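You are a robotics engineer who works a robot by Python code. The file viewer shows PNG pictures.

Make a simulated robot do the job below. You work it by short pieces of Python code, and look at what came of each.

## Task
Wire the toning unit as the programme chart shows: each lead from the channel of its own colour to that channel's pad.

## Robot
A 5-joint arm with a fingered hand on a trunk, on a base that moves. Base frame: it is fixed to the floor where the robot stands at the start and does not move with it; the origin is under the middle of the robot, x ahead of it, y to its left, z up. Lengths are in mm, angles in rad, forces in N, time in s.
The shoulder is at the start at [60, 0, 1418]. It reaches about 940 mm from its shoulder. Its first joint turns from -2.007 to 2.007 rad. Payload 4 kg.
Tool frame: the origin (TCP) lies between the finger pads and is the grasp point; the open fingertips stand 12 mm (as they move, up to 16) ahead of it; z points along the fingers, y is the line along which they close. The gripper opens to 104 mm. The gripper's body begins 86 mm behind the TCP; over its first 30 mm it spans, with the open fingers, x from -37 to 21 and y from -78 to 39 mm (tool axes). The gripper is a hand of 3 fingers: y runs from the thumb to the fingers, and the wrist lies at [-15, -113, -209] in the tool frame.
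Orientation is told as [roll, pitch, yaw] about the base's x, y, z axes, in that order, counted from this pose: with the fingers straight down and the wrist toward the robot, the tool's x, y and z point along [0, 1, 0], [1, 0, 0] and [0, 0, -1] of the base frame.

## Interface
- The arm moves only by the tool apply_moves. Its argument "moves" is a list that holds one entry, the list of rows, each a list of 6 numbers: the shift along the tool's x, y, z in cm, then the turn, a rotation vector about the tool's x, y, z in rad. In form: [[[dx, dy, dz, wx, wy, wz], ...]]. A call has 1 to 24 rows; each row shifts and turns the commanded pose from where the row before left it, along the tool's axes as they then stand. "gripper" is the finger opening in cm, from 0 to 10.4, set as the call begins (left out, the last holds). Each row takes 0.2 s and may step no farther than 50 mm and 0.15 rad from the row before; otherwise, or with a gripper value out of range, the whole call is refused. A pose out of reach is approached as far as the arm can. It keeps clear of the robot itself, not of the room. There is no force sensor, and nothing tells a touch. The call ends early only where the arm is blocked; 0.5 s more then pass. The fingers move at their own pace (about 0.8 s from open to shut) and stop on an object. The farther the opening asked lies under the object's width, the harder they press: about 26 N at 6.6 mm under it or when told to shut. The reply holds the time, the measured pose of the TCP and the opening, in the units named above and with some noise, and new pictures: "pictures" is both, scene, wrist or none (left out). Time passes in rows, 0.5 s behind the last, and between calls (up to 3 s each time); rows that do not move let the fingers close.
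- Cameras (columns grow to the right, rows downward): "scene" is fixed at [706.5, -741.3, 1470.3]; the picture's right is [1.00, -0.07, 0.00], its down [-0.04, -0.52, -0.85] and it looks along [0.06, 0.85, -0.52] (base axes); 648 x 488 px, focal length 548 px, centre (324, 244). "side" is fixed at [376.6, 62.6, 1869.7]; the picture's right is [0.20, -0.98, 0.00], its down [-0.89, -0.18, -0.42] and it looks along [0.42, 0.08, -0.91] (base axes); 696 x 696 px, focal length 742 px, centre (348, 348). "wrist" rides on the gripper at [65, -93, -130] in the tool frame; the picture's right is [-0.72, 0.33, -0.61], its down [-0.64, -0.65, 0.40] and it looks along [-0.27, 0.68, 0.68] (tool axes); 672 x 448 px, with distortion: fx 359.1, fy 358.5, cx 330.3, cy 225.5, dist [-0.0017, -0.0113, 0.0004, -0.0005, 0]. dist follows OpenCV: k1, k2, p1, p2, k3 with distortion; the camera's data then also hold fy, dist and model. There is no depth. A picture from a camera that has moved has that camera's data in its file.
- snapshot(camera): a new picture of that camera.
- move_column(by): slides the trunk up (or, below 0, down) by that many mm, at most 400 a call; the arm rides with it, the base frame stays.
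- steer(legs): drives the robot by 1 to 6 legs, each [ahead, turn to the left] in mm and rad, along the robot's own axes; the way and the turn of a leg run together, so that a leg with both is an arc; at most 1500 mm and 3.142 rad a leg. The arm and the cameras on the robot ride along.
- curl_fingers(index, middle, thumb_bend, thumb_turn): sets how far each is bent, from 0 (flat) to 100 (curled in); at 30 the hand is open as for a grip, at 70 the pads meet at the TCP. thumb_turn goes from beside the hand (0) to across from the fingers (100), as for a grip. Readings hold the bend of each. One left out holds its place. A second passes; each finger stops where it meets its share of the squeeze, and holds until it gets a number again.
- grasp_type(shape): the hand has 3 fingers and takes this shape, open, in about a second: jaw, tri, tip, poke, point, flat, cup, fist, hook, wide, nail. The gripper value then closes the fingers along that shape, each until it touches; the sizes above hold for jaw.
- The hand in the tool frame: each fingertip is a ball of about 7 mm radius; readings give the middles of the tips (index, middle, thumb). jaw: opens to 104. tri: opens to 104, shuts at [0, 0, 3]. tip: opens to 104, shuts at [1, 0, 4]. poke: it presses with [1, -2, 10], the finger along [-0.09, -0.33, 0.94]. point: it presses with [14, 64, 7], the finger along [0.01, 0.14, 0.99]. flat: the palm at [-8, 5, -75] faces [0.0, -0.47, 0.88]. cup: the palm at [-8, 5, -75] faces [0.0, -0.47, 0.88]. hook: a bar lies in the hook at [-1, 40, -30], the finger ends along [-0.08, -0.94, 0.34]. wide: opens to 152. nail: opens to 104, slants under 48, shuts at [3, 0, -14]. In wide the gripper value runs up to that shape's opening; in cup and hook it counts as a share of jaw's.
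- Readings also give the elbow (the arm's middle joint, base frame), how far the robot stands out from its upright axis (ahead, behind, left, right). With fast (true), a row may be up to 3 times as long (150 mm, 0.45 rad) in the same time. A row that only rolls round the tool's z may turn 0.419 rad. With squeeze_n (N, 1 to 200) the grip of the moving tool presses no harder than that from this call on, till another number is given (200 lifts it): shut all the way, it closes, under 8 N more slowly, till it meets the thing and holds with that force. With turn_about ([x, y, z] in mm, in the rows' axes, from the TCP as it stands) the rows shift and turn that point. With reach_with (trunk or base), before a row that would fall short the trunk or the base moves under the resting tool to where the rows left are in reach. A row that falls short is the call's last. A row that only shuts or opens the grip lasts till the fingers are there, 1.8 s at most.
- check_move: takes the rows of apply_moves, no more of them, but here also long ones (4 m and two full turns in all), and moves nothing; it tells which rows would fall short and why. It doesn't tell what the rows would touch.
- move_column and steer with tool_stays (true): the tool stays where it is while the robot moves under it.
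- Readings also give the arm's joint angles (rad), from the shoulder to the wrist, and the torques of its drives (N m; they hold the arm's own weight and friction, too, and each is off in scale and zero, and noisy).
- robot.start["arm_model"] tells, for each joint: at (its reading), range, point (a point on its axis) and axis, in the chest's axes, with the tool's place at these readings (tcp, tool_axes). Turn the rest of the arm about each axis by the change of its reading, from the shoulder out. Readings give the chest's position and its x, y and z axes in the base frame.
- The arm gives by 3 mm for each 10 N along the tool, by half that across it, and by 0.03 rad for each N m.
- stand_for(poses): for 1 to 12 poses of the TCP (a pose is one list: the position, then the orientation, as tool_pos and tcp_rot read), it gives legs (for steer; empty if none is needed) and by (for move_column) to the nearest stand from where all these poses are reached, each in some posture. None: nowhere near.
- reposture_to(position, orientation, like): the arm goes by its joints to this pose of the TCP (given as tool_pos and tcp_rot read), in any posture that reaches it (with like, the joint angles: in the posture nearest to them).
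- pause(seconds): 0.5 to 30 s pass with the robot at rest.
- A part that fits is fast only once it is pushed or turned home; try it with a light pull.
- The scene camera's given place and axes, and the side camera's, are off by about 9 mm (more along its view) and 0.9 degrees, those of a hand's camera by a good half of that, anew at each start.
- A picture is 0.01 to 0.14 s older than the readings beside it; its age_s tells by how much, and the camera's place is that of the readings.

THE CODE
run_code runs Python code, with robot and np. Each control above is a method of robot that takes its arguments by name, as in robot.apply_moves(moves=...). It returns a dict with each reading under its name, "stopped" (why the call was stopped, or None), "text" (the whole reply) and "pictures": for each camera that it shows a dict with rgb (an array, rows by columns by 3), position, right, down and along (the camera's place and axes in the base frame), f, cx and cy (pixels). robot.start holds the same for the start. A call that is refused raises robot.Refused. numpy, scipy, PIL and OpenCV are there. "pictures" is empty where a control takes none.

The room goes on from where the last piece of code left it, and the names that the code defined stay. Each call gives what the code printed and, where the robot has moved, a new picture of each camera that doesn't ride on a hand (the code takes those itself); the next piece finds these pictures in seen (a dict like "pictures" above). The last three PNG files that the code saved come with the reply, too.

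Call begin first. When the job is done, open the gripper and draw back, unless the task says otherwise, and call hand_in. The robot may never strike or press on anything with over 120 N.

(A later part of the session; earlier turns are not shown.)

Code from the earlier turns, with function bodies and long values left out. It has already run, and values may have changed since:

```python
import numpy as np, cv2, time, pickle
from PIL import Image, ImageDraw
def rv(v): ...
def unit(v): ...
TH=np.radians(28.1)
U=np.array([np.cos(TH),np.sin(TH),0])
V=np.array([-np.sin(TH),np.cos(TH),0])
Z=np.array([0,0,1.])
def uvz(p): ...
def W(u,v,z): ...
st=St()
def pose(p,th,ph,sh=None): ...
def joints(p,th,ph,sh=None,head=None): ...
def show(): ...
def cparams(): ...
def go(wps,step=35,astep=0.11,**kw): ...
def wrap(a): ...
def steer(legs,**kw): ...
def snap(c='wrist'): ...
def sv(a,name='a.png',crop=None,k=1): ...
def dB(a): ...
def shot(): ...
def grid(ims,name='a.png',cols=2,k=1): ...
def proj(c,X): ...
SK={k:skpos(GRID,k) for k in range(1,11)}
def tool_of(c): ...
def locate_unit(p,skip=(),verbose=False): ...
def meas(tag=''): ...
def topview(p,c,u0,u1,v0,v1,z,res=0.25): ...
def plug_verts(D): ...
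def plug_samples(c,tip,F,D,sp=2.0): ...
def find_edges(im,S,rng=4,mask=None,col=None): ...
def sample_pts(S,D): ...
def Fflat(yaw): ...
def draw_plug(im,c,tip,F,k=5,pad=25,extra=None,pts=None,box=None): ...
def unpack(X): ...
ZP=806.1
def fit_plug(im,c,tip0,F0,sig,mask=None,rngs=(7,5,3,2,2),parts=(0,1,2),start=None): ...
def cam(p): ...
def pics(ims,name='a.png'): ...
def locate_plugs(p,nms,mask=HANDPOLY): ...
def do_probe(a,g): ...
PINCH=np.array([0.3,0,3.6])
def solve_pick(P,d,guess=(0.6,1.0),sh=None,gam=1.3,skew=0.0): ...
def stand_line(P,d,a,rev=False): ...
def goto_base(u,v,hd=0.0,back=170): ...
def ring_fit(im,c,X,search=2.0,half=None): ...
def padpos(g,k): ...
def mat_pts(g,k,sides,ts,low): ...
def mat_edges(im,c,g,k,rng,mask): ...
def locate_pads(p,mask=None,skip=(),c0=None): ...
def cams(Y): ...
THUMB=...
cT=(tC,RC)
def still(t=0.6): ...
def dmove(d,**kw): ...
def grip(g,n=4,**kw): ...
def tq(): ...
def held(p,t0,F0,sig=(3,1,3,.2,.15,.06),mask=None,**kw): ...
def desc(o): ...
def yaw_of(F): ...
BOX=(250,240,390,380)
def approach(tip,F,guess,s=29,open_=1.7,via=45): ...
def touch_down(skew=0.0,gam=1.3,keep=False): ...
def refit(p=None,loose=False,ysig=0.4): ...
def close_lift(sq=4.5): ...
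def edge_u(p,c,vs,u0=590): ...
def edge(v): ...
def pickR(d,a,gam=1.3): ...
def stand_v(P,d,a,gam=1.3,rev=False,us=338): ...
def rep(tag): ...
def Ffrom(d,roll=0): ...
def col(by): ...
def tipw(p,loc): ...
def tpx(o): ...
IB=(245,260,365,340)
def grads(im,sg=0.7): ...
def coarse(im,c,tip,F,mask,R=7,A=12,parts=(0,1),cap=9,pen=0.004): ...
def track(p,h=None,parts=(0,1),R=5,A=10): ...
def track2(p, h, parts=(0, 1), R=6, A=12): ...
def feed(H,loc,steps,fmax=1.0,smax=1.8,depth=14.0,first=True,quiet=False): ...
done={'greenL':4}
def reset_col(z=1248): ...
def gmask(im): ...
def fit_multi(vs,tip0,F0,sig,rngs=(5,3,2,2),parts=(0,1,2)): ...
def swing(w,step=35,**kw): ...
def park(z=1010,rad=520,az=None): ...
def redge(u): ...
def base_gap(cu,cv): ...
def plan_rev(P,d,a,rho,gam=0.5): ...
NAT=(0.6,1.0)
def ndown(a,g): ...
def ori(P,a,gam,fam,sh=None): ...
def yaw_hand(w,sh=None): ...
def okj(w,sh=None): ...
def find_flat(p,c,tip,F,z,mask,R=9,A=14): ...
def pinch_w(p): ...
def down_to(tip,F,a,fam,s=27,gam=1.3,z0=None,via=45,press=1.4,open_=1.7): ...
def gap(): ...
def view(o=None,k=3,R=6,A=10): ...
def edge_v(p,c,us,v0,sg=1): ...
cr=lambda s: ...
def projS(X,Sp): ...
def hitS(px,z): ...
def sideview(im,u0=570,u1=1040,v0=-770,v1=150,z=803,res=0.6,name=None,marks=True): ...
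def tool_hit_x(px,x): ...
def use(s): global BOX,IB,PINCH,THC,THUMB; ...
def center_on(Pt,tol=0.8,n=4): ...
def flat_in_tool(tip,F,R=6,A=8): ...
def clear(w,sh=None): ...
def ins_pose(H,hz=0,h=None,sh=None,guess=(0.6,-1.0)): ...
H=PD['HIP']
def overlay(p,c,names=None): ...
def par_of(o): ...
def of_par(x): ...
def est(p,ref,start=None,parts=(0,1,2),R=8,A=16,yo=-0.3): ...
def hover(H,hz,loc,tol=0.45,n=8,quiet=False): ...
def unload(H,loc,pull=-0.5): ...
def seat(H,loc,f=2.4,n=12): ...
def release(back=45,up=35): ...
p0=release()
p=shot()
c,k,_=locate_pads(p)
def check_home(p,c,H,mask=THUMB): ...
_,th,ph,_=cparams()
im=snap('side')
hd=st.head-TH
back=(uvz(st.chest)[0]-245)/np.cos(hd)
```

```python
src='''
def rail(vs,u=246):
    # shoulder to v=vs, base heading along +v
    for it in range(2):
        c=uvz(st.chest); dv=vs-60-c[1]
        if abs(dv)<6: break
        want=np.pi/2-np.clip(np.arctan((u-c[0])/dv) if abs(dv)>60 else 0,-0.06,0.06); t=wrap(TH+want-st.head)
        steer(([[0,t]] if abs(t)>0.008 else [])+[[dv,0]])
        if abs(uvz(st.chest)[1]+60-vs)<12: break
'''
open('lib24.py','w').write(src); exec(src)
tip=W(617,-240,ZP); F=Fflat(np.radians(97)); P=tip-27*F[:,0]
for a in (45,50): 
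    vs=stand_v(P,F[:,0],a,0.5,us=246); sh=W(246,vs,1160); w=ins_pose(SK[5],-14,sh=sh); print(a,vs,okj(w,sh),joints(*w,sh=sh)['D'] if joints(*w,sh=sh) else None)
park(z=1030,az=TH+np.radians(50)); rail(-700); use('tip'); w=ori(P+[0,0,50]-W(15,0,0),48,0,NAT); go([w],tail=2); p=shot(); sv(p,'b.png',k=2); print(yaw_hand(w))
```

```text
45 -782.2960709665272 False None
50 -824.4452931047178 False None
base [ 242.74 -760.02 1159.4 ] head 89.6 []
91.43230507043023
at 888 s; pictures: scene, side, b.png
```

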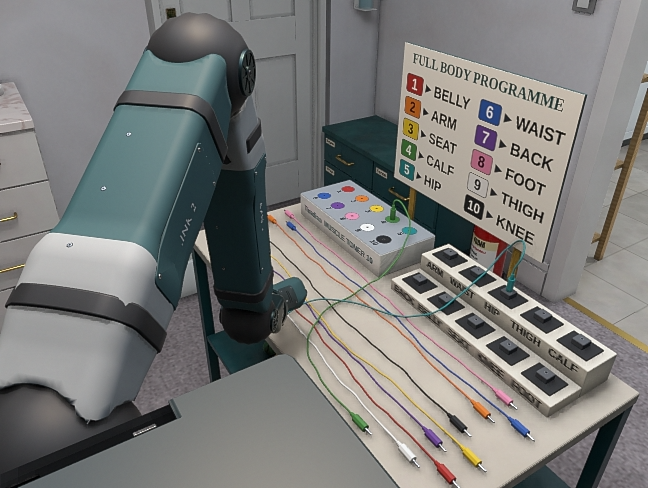

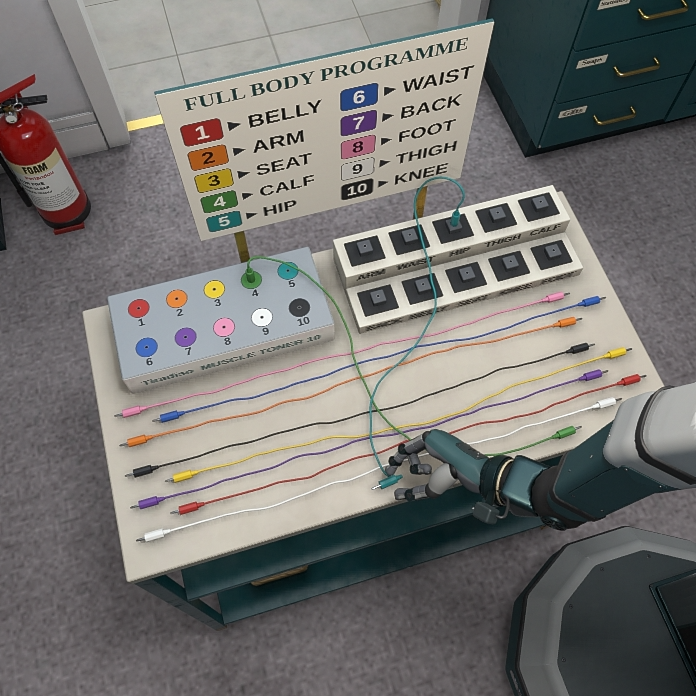

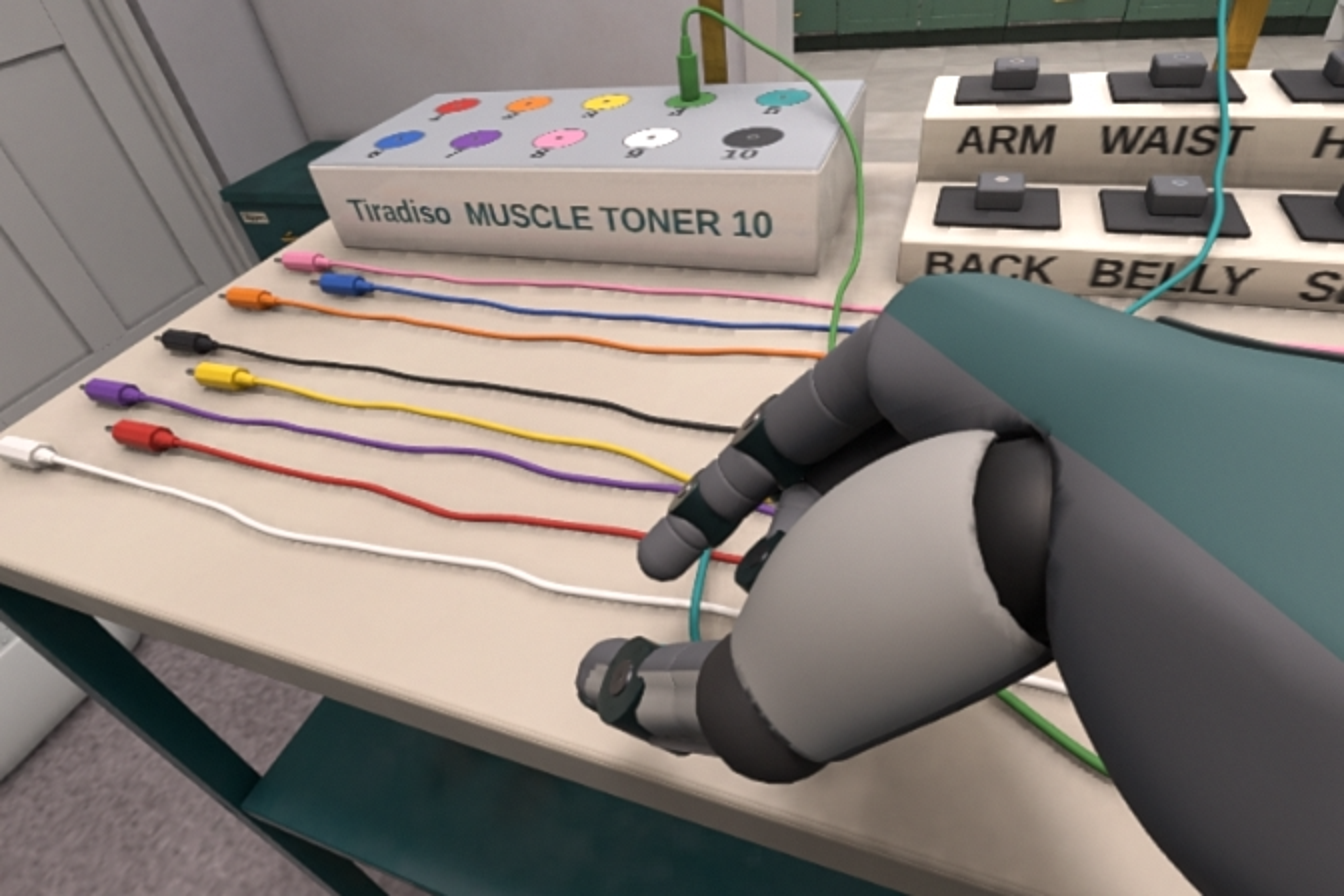

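```python
dmove(W(-25,-35,-15),step=15,tail=3); p=shot(); c=cam(p); o=find_flat(p,c,tip,F,ZP,THUMB,R=12); print(uvz(o['tip']),np.degrees(yaw_of(o['F'])),o['sc'],o['med'])
sv(draw_plug(p['rgb'],c,o['tip'],o['F'],k=6,pad=55),'a.png'); sv(topview(p,c,590,680,-320,-220,ZP,res=0.12),'c.png')
```

```text
[ 618.26 -240.45  806.35] 92.15716068857256 0.8469836620856199 0.6764875665121353
at 890 s; pictures: scene, side, a.png, c.png
```

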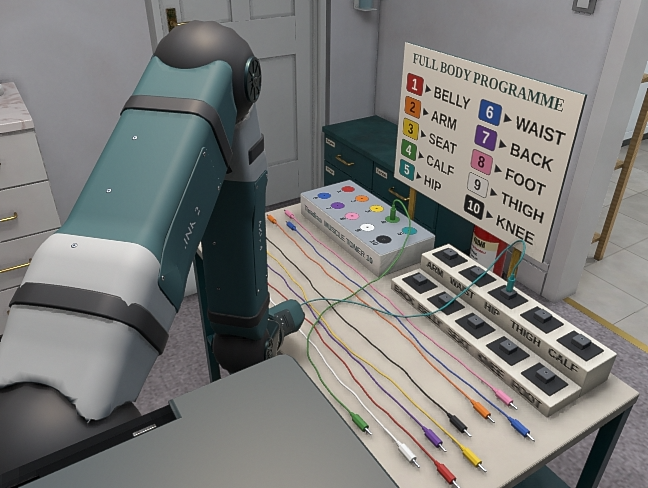

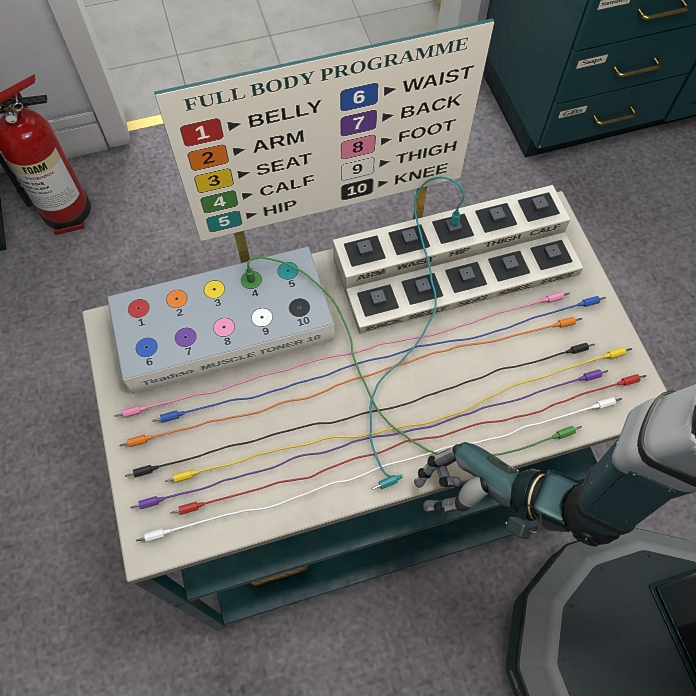

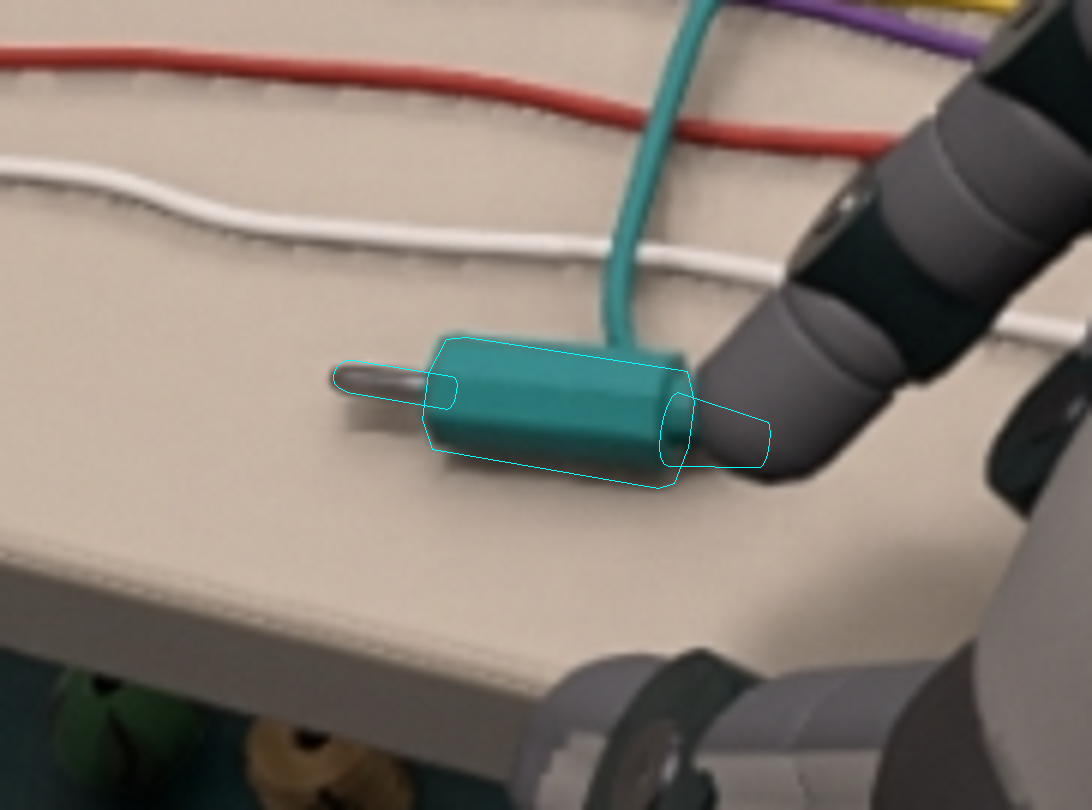

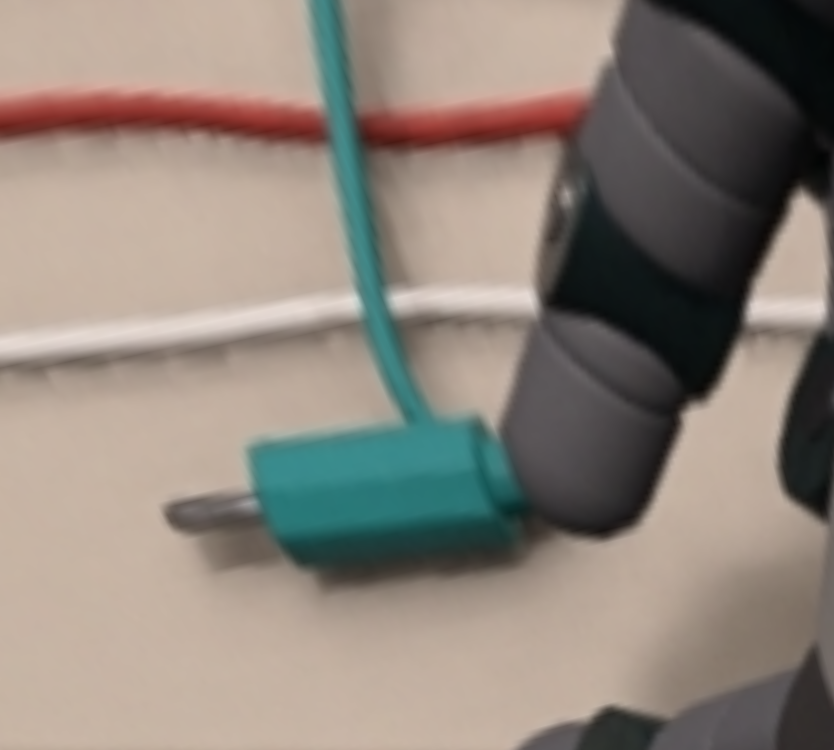

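```python
src='''
def look_flat(tip,F,R=8,A=12,mask=None,tag='',quiet=False):
    p=shot(); c=cam(p); o=find_flat(p,c,tip,F,ZP,THUMB if mask is None else mask,R=R,A=A)
    st.h=dict(tip=p['tR'].T@(o['tip']-p['tp']),F=p['tR'].T@o['F'],n=o['n'],med=o['med']); st.ims.append(draw_plug(p['rgb'],c,o['tip'],o['F'],k=3,box=BOX))
    if not quiet: print(tag,uvz(o['tip'])[:2].round(1),'yaw %.1f'%np.degrees(yaw_of(o['F'])),desc(st.h).split('] ')[1],'sc %.2f'%o['sc'])
    o['p']=p; return o
def mean_pinch(n=2):
    ps=[]
    for k in range(n): still(0.5); ps.append(st.p+st.R@PINCH)
    return np.mean(ps,0)
def hover_plug(tip,F,a,fam,s,gam=1.3,open_=1.7,h=19,via=45):
    P=(tip-s*F[:,0])*[1,1,0]+[0,0,ZP+h]; w=ori(P,a,gam,fam); y=pose(*w)[1][:,1]; off=-0.62*h*y
    print('skew %.1f'%(np.degrees(yaw_of(F))-yaw_hand(w)),'ok',okj(w))
    if not okj(w): return None
    go([(w[0]+[0,0,via]+off,w[1],w[2])],gripper=open_,squeeze_n=200)
    if st.bad: return None
    b=st.p-st.cp; go([(w[0]-b+off,w[1],w[2])],step=12); still(0.6)
    o=look_flat(tip,F,R=12,A=14,tag='seen'); return o
def press_to(f=0.65,n=10,step=0.8):
    L=[]
    for i in range(n):
        dt=st.sg*(tq()-st.t0)[3]; L.append(round(float(dt),2))
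        if dt>f: break
        col(-step)
    return L
def v_on(o,s,fam,f=0.6):
    Pz=(o['tip']-s*o['F'][:,0])*[1,1,0]+[0,0,ZP+16]; e=Pz-pinch_w(o['p']); grip(0.45,1); dmove(e,step=6,tail=2); e=center_on(Pz,tol=0.9)
    st.sg=1 if fam[0]<1.5 else -1; col(e[2]-3.5); st.t0=tq(); L=press_to(f); print('pressed',L,'h %.1f'%((st.p+st.R@PINCH)[2]-ZP),'gap',gap())
    st.vs=s; st.vF=o['F']
def v_drag(d,seg=15,f=0.45):
    n=max(1,int(np.ceil(np.linalg.norm(d)/seg))); out=[]
    for k in range(n):
        dmove(d/n,step=4,tail=1); L=press_to(f,n=4)
        if L[-1]>f+0.7: col(0.8)
        out.append(L)
    print('drag',out,'h %.1f'%((st.p+st.R@PINCH)[2]-ZP),'gap',gap())
def v_off(R=10,A=16,open_=1.7):
    P=(st.p+st.R@PINCH)*[1,1,0]+[0,0,ZP]; col(5); grip(open_,4); y=st.R[:,1]; dmove(-7*unit(y*[1,1,0]),step=7,tail=2)
    return look_flat(P+st.vs*st.vF[:,0],st.vF,R=R,A=A,tag='after')
'''
open('lib25.py','w').write(src); exec(src)
st.ims=[]; o=hover_plug(W(617.5,-240.4,ZP),Fflat(np.radians(96)),48,NAT,s=22); print(tq())
if o and o['sc']>0.62:
    v_on(o,22,NAT); sv(shot(),'b.png',crop=(230,220,420,400),k=4)
pics(st.ims)
```

```text
skew 5.9 ok True
seen [ 617. -240.] yaw 96.3 s 20.2 h 18.2 y 10.1 a 48.1 dy -5.5 n 67 med 0.33 sc 0.86
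[ -0.57 -17.14  -2.69  -0.85  -0.02]
pressed [0.0, 0.04, 0.15, 0.02, 0.09, 0.07, 0.2, 0.42, 0.73] h 7.6 gap 18.6
at 902 s; pictures: scene, side, b.png, a.png
```

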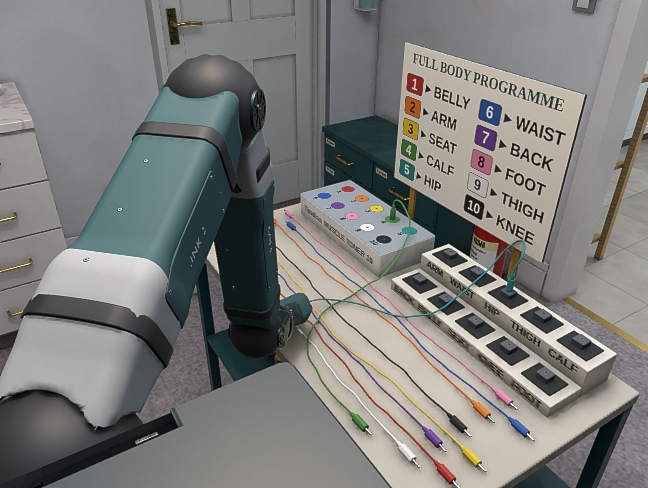

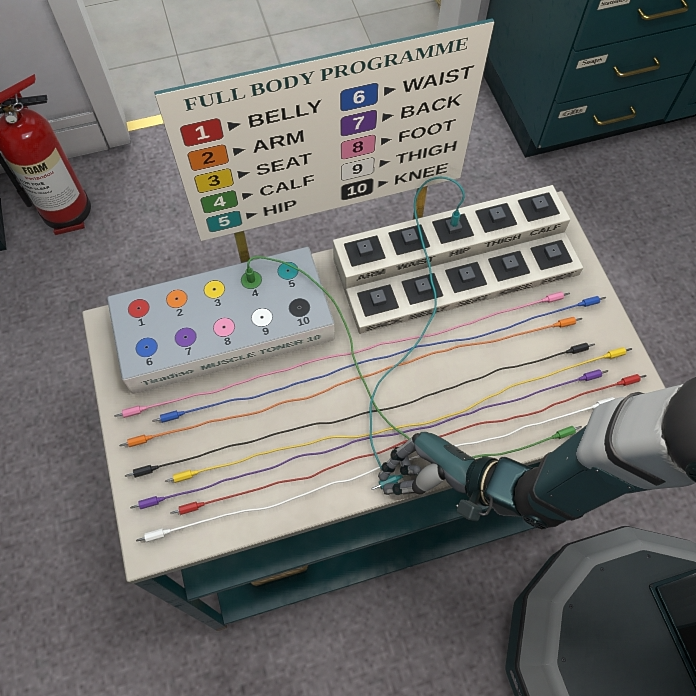

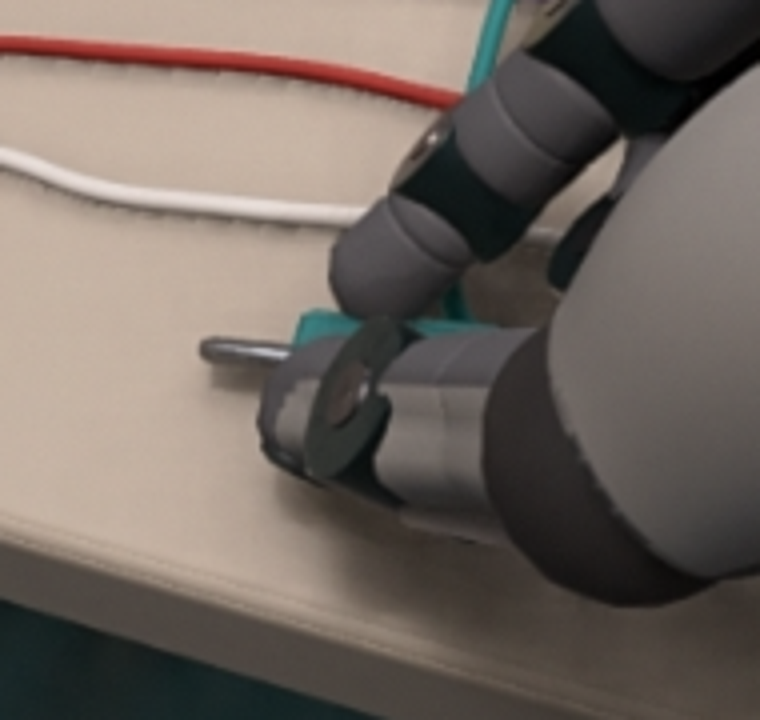

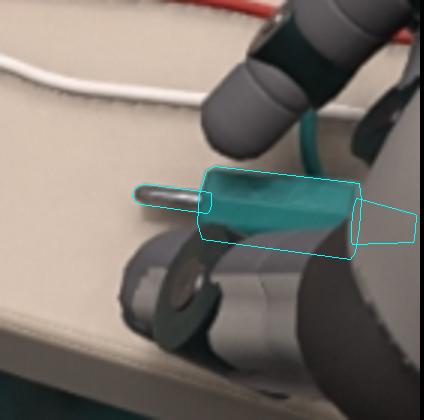

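```python
ims=[]
for k in range(3):
    v_drag(W(-2,25,0),seg=13); ims.append(shot()['rgb'][220:400,230:420])
st.ims=[]; o=v_off(); ims.append(o['p']['rgb'][220:400,230:420]); grid(ims,'c.png',cols=4,k=2); pics(st.ims)
```

```text
drag [[0.43, 0.48], [0.63]] h 7.9 gap 13.9
drag [[0.8], [0.02, 0.06, 0.08, 0.08]] h 3.0 gap 17.9
drag [[0.26, 0.45, 0.63], [0.99]] h 3.7 gap 18.7
after [ 606.4 -173.9] yaw 105.3 s 16.3 h 6.5 y 3.6 a 48.2 dy -9.6 n 43 med 0.62 sc 0.33
at 917 s; pictures: scene, side, c.png, a.png
```

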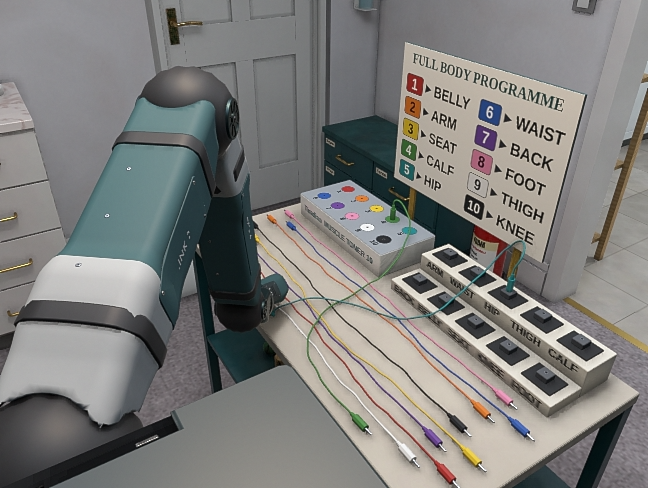

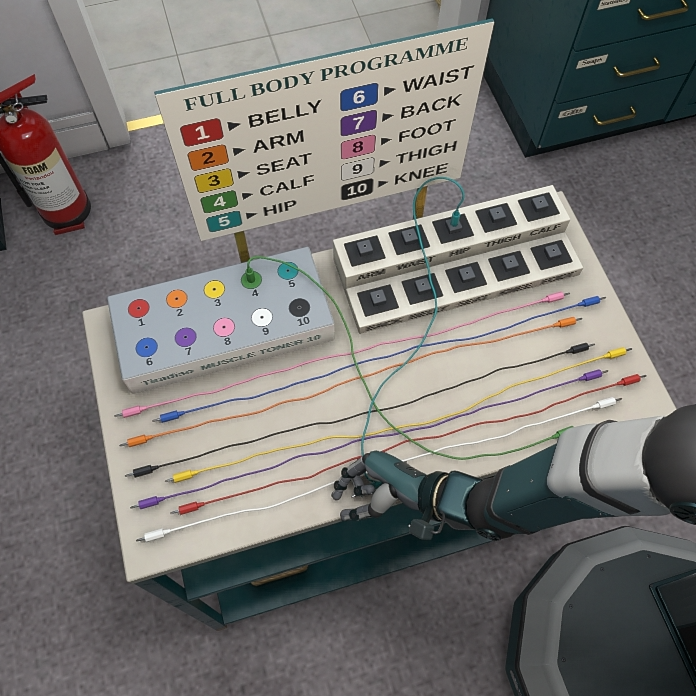

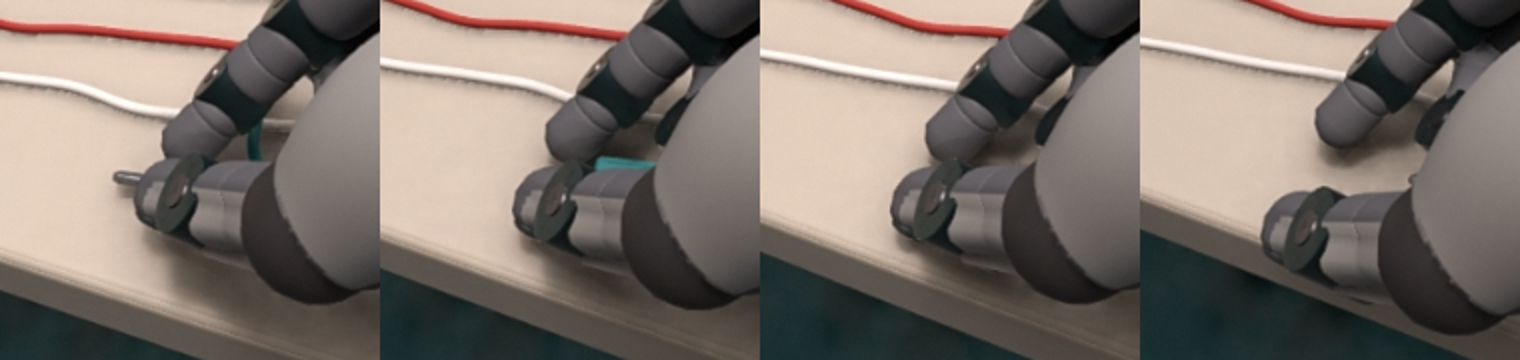

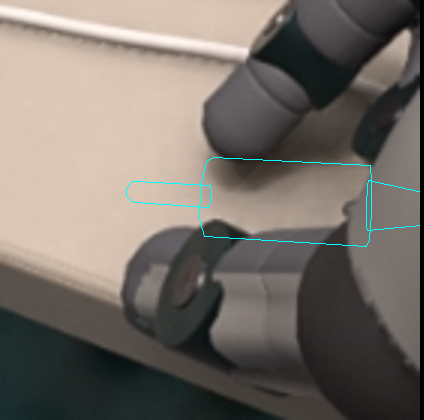

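```python
dmove([0,0,22],step=11); dmove(W(-22,-50,0),step=15,tail=3); st.ims=[]; o=look_flat(W(614,-212,ZP),Fflat(np.radians(96)),R=20,A=20); p=o['p']; c=cam(p)
sv(draw_plug(p['rgb'],c,o['tip'],o['F'],k=6,pad=55),'b.png')
```

```text
[ 615.5 -207.1] yaw 99.0 s 26.8 h 28.3 y 35.1 a 47.9 dy -4.5 n 96 med 0.42 sc 0.65
at 920 s; pictures: scene, side, b.png
```

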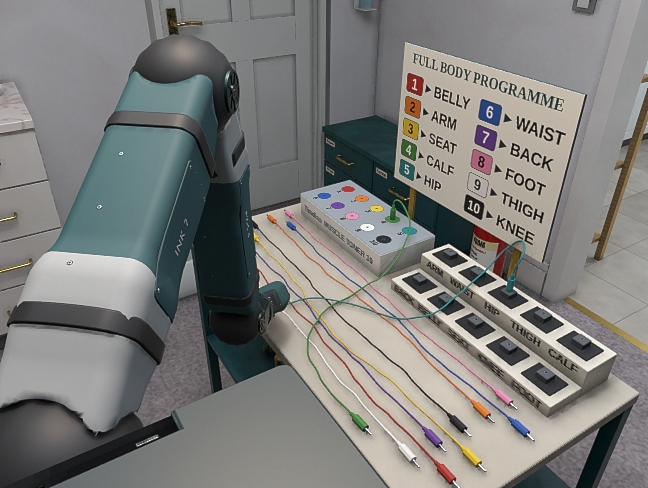

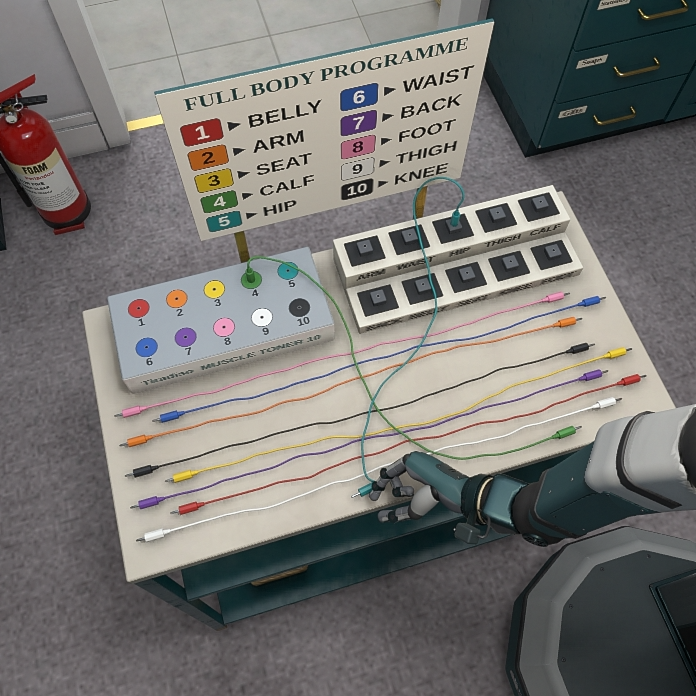

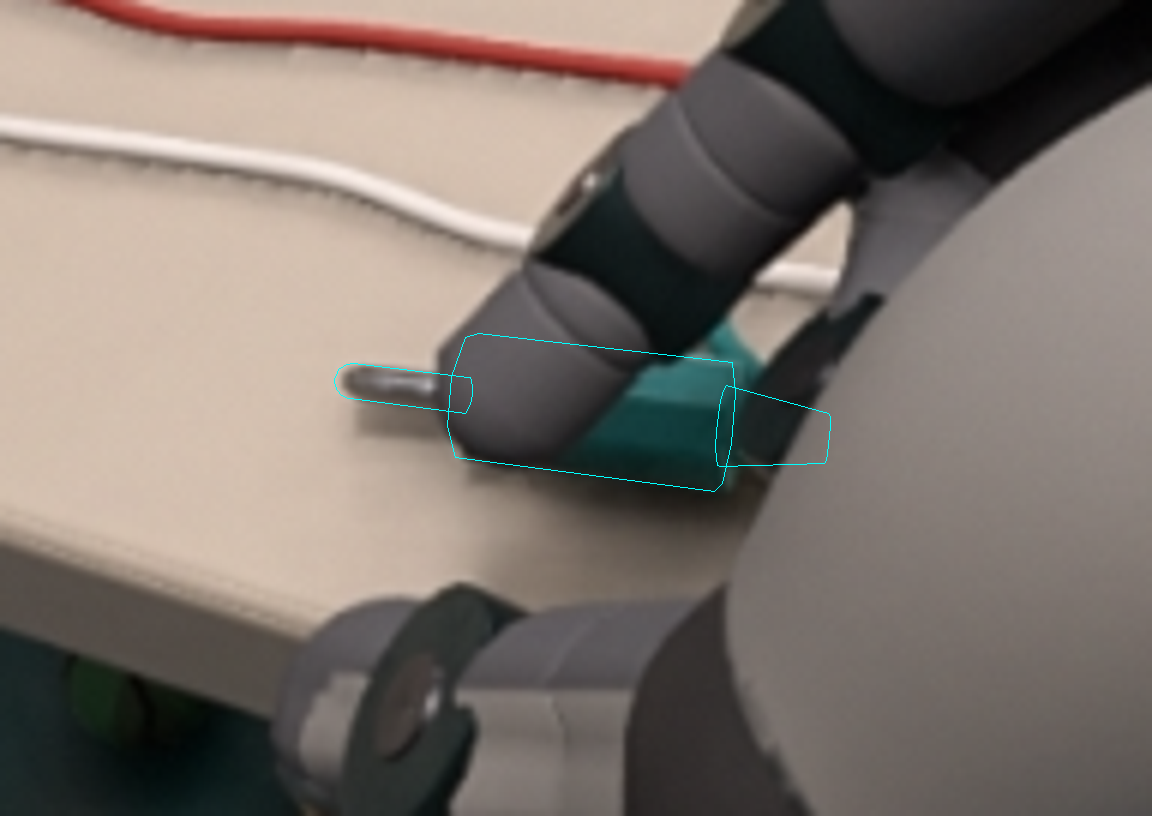

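```python
src='''
def touch(t0=None,f=0.5,n=8,step=0.9):
    t0=tq() if t0 is None else t0; L=[]
    for i in range(n):
        col(-step); dt=abs((tq()-t0)[3]); L.append(round(float(dt),2))
        if dt>f: break
    st.t0=t0; return L
def straddle(o,s,hc=6.5,tol=0.9):
    # from hover: fingers down on both sides of the plug, hc over its axis
    Pz=lambda o:(o['tip']-s*o['F'][:,0])*[1,1,0]+[0,0,ZP]
    e=Pz(o)-pinch_w(o['p']); dmove(e*[1,1,0],step=8); dmove([0,0,e[2]+hc+2],step=5,tail=3)
    for it in range(4):
        o=look_flat(o['tip'],o['F'],R=5,A=8,quiet=True); e=Pz(o)-pinch_w(o['p']); y=o['p']['tR'][:,1]
        if o['sc']<0.62 or np.linalg.norm(e[:2])>6: print('lost',o['sc'],e); return None
        if abs(e@y)<tol and np.linalg.norm(e[:2])<2: break
        dmove(e*[1,1,0],tail=2)
    o['e']=e; return o
def cage_front(o,s,off=5.0):
    o=straddle(o,s)
    if o is None: return None
    col(o['e'][2]+4.6); grip(1.3,3)
    for it in range(4):
        C=uvz(o['tip']-s*o['F'][:,0]); du=edge(C[1])+off-C[0]
        if du>-1.2: break
        d=du*U if du>-14 else du*0.6*U
        slack=1.0 if it==0 else 0
        dmove(d-slack*U,step=3,tail=2); o=look_flat(o['tip']+d,o['F'],R=6,A=12,tag='slid')
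        if o['sc']<0.6: return None
        dz=st.h and (pinch_w(o['p'])[2]-ZP-4.6)
        if abs(dz)>1.0: col(-dz)
    return o
'''
open('lib26.py','w').write(src); exec(src)
st.ims=[]; o=hover_plug(W(615.5,-207.1,ZP),Fflat(np.radians(99)),48,NAT,s=25,via=30)
if o and o['sc']>0.62: o=cage_front(o,25)
pics(st.ims[-5:],'a.png')
```

```text
skew 6.8 ok True
seen [ 616.4 -208.1] yaw 98.3 s 25.0 h 18.7 y 11.6 a 48.0 dy -5.4 n 72 med 0.36 sc 0.86
slid [ 601.4 -208. ] yaw 97.6 s 24.7 h 4.0 y 0.8 a 48.1 dy -4.4 n 86 med 0.15 sc 0.90
slid [ 595.4 -209. ] yaw 96.9 s 25.0 h 3.9 y 0.9 a 48.2 dy -3.1 n 86 med 0.12 sc 0.93
slid [ 592.  -209.9] yaw 95.1 s 24.0 h 2.5 y 0.4 a 48.2 dy -1.2 n 85 med 0.13 sc 0.91
at 931 s; pictures: scene, side
```

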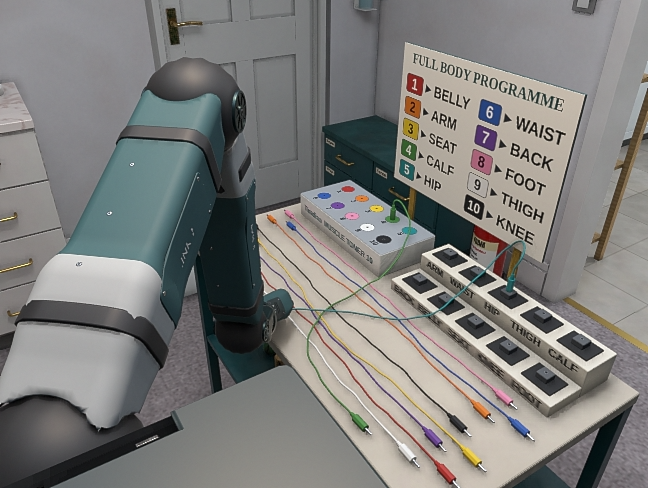

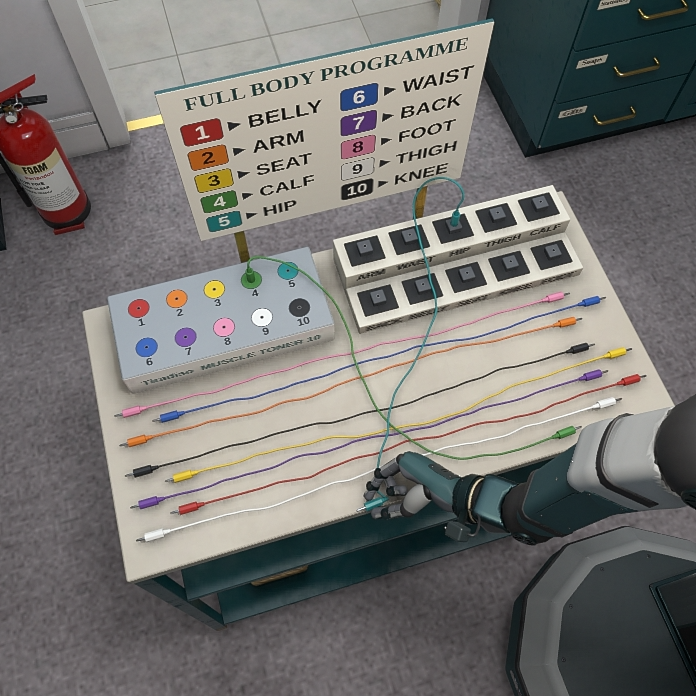

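```python
def pics(ims,name='a.png'):
    rows=[ims[i:i+4] for i in range(0,len(ims),4)]; out=[]
    for r in rows:
        h=max(i.shape[0] for i in r); out.append(np.hstack([np.pad(i,((0,h-i.shape[0]),(0,4),(0,0))) for i in r]))
    w=max(o_.shape[1] for o_ in out); I=Image.fromarray(np.vstack([np.pad(o_,((0,4),(0,w-o_.shape[1]),(0,0))) for o_ in out]))
    if I.width>1900: I=I.resize((1900,int(I.height*1900/I.width)),Image.BICUBIC)
    I.save(name)
st.ims=st.ims[-1:]
p=o['p']; print(edge_u(p,cam(p),[-170,-185,-200]),edge(-185))
Pc=st.cp+st.cR@PINCH; w=ori(Pc,48,-12,NAT); print(yaw_hand(w)); grip(1.55,2); go([w],astep=0.04,tail=3)
o=look_flat(o['tip'],o['F'],R=6,A=12,tag='tilted'); pics(st.ims)
```

```text
[588.4 588.3 588.1] 591.942
99.17593756528473
tilted [ 593.4 -208. ] yaw 94.8 s 23.7 h 6.7 y -0.4 a 48.8 dy 4.0 n 76 med 0.10 sc 0.97
at 934 s; pictures: scene, side, a.png
```

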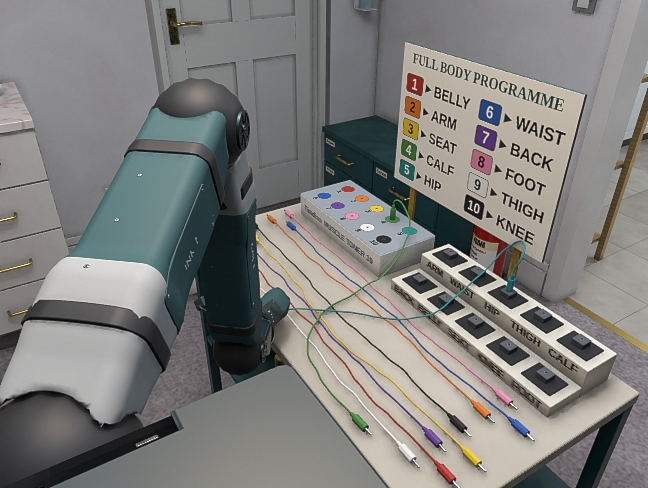

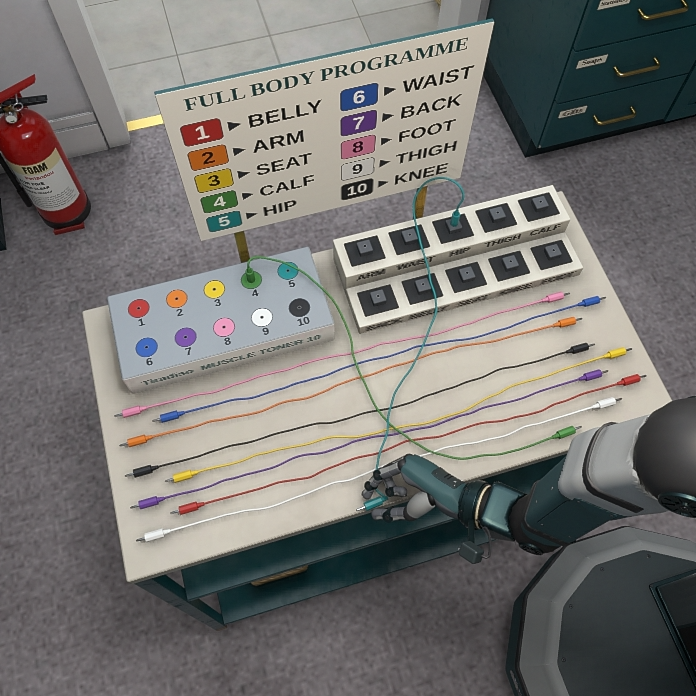

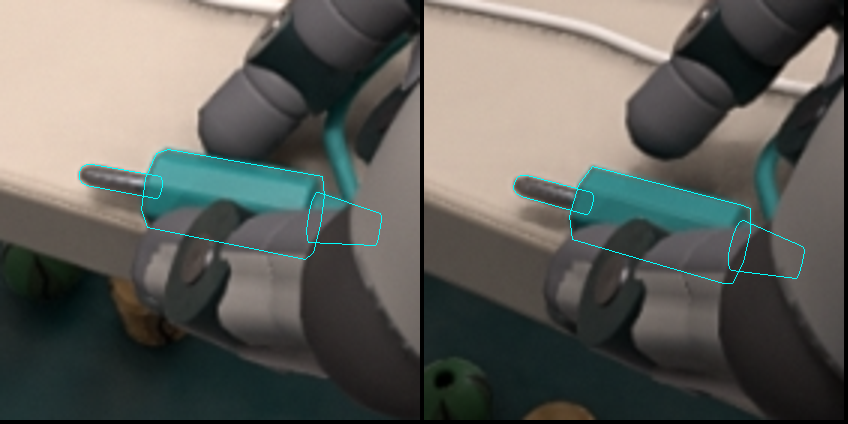

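```python
st.ims=[]; C=o['tip']-26*o['F'][:,0]; e=C-pinch_w(o['p']); print(uvz(e)); dmove(e*[1,1,0],tail=2); t0=tq(); col(e[2]+2.5); print(touch(t0,f=0.35,n=7))
o=look_flat(o['tip'],o['F'],R=6,A=10,tag='down'); st.ref=st.h
grip(0,8,squeeze_n=5); o=view(st.h,R=7,A=14); print(st.r['fingertips'],tq()-t0); col(2); col(4); o=view(o,R=7,A=14); print(st.r['fingertips']); pics(st.ims)
```

```text
[ 1.17 -2.17 -6.67]
[0.03, 0.11, 0.08, 0.39]
down [ 595.  -207.8] yaw 95.3 s 26.2 h 0.2 y 0.9 a 48.7 dy 3.4 n 97 med 0.13 sc 0.93
  gap 22.1 tip [17.08  0.85 24.21] s 26.7 h 0.8 y 0.6 a 49.2 dy 0.6 n 81 med 0.12 sc 0.96
[[1.0, 10.1, 5.4], [-8.2, -1.7, -57.0], [-0.1, -12.0, 3.4]] [-0.79  2.3   1.55  0.74 -0.05]
  gap 22.0 tip [17.78  1.06 24.38] s 27.2 h 0.7 y 0.4 a 48.5 dy 1.4 n 82 med 0.11 sc 0.96
[[1.0, 10.1, 5.4], [-7.9, -3.4, -53.7], [0.8, -11.9, 2.8]]
at 942 s; pictures: scene, side, a.png
```

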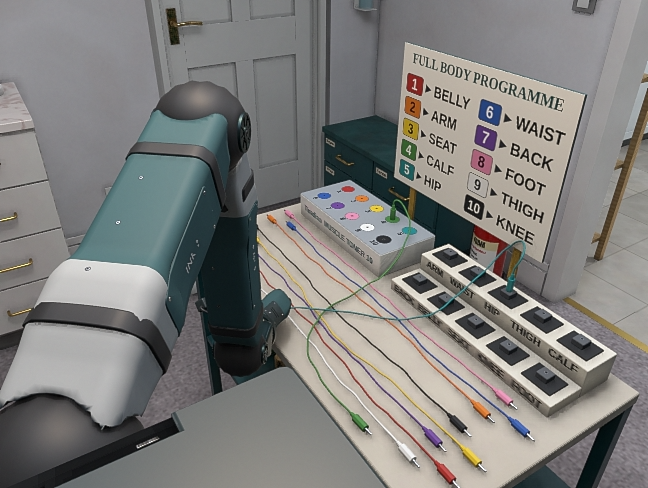

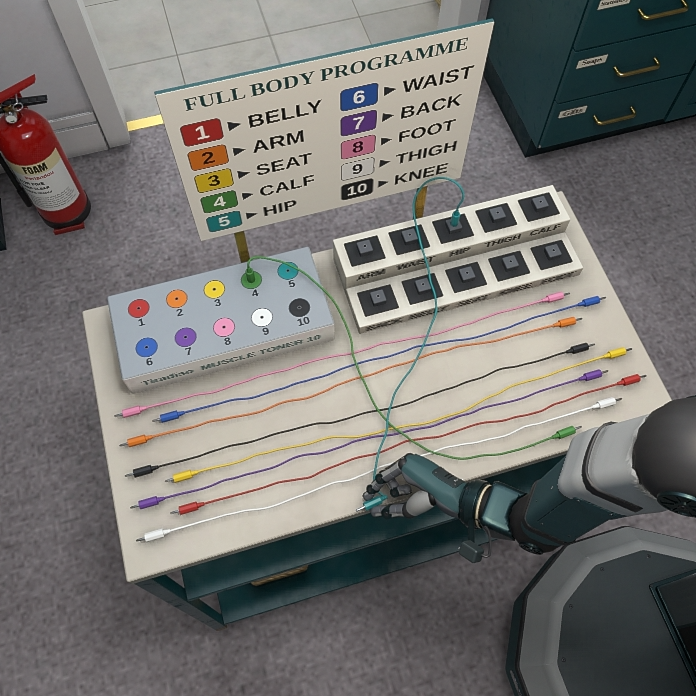

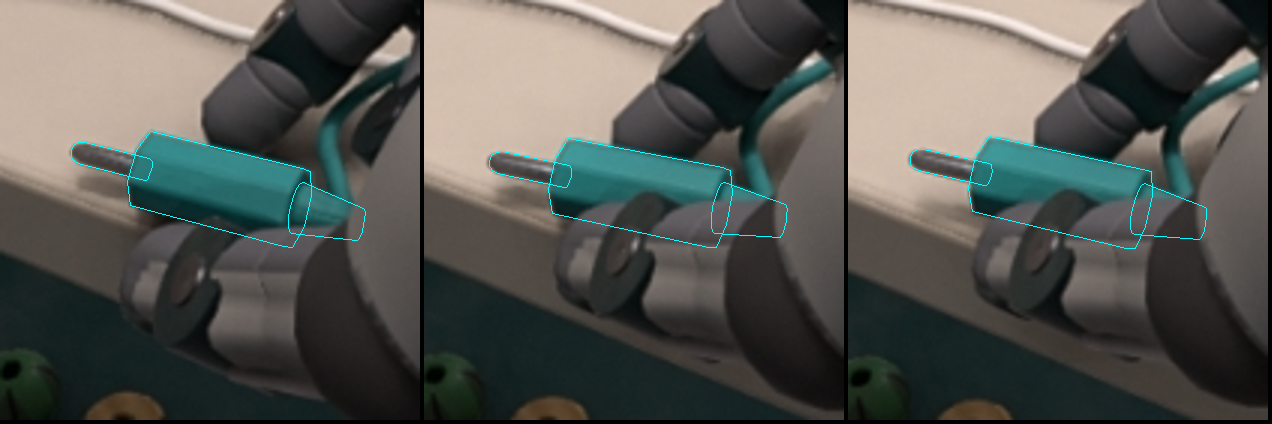

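```python
st.ims=[]; dmove(W(22,0,6),step=5); grip(0,8,squeeze_n=200)
def viewe(start=None,k=3):
    p=shot(); o=est(p,st.ref,st.h if start is None else start); st.ims.append(draw_plug(p['rgb'],cT,o['tip'],o['F'],k=k,box=BOX)); ft=st.r['fingertips']; print('  gap',gap(),desc(o).split('] ')[1],'sc %.2f'%o['sc'],ft[0],ft[2])
    if o['sc']>0.6: st.h=o
    return o
o=viewe(o)
for i in range(3): still(2.0); o=viewe()
pics(st.ims)
```

```text
gap 21.1 s 25.8 h -1.0 y -0.8 a 48.3 dy -0.6 n 91 med 0.24 sc 0.94 [0.8, 9.6, 5.2] [-0.2, -11.5, 3.6]
  gap 21.1 s 25.8 h -1.0 y -0.8 a 48.3 dy -0.7 n 91 med 0.24 sc 0.93 [0.8, 9.6, 5.2] [-0.2, -11.5, 3.6]
  gap 21.1 s 25.8 h -1.0 y -0.8 a 48.2 dy -0.7 n 90 med 0.24 sc 0.93 [0.8, 9.6, 5.2] [-0.2, -11.5, 3.6]
  gap 21.1 s 25.8 h -1.0 y -0.8 a 48.3 dy -0.7 n 90 med 0.25 sc 0.93 [0.8, 9.6, 5.2] [-0.2, -11.5, 3.6]
at 951 s; pictures: scene, side, a.png
```

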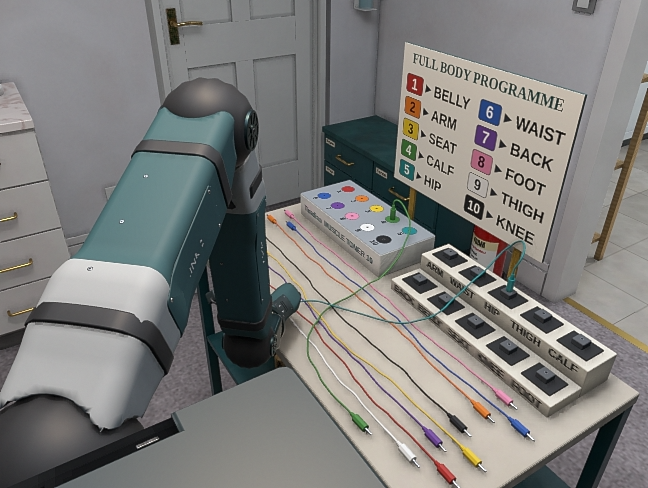

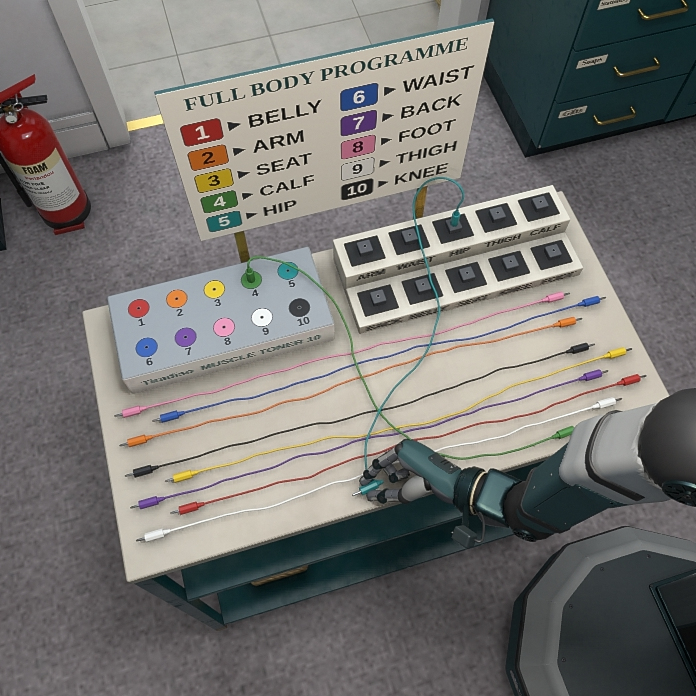

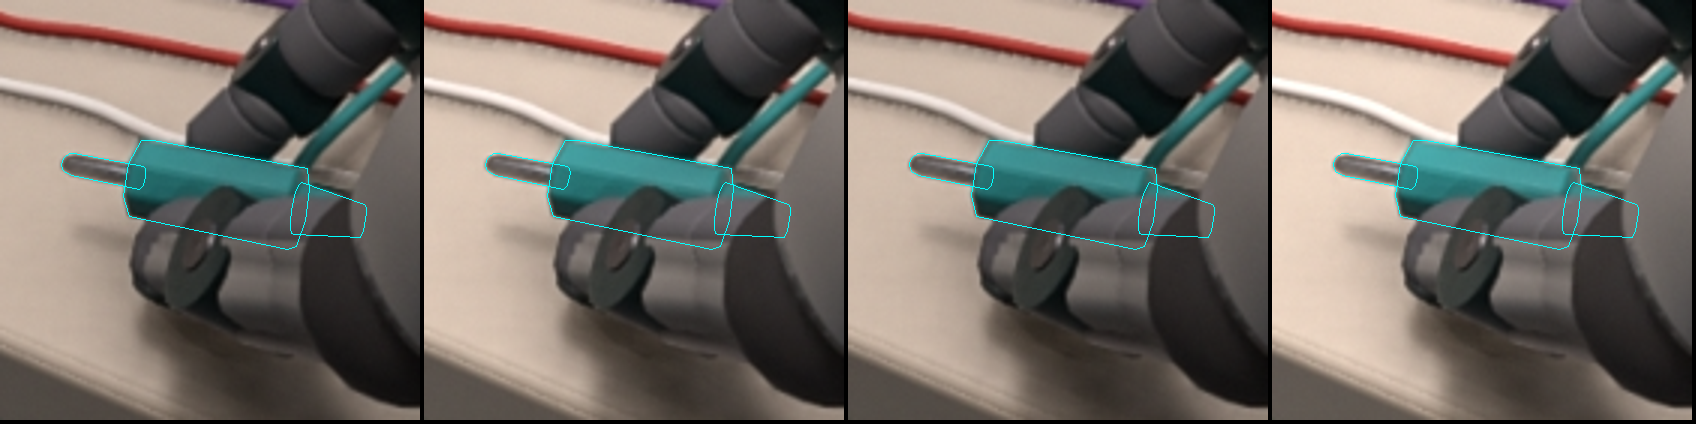

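```python
st.ref=st.h
H=SK[5]+W(0.3,0.1,0)
for vs in (-700,-660,-620,-580):
    sh=W(243,vs,st.sh[2]); w=ins_pose(H,-14,sh=sh); j=joints(*w,sh=sh); w2=ins_pose(H,70,sh=sh); j2=joints(*w2,sh=sh); print(vs,j and round(j['D']),j2 and round(j2['D']),clear(w,sh))
_,th,ph,_=cparams(); w=ins_pose(W(760,-290,960))
go([(W(650,-245,880),th,ph),(W(700,-280,950),0.75,0.0),w],step=14,astep=0.07,tail=2); st.ims=[]; o=viewe()
rail(-620); o=viewe(); show(); pics(st.ims); sv(o['img'],'b.png',k=1.5)
```

```text
-700 None None umax 1004 zmin body 925 cam [ 828. -269.  926.] wrist [ 828. -294. 1040.]
-660 None 691 umax 1005 zmin body 925 cam [ 826. -263.  926.] wrist [ 825. -288. 1040.]
-620 678 671 umax 1005 zmin body 925 cam [ 824. -257.  926.] wrist [ 822. -282. 1040.]
-580 660 652 umax 1006 zmin body 925 cam [ 822. -250.  926.] wrist [ 819. -275. 1040.]
  gap 20.7 s 25.5 h -0.7 y -0.9 a 49.0 dy -3.7 n 89 med 0.16 sc 0.87 [0.8, 9.6, 5.2] [-1.0, -11.1, 2.9]
base [ 245.71 -682.48 1141.9 ] head 88.3 []
  gap 20.7 s 25.6 h -0.7 y -0.9 a 47.6 dy -4.6 n 90 med 0.21 sc 0.80 [0.8, 9.6, 5.2] [-1.0, -11.1, 2.9]
uvz [ 774.35 -224.04  992.2 ] az/th/ph deg [ 38.87  35.95 -55.27] off -0.0001 w 3.6 q [ 0.86  0.61  1.81 -0.22 -0.96] sh [ 247.54 -622.5  1141.92] head 88.3 err [ 1.51 -0.06  3.48] [ 0.08  0.07 -0.17]
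at 961 s; pictures: scene, side, a.png, b.png
```

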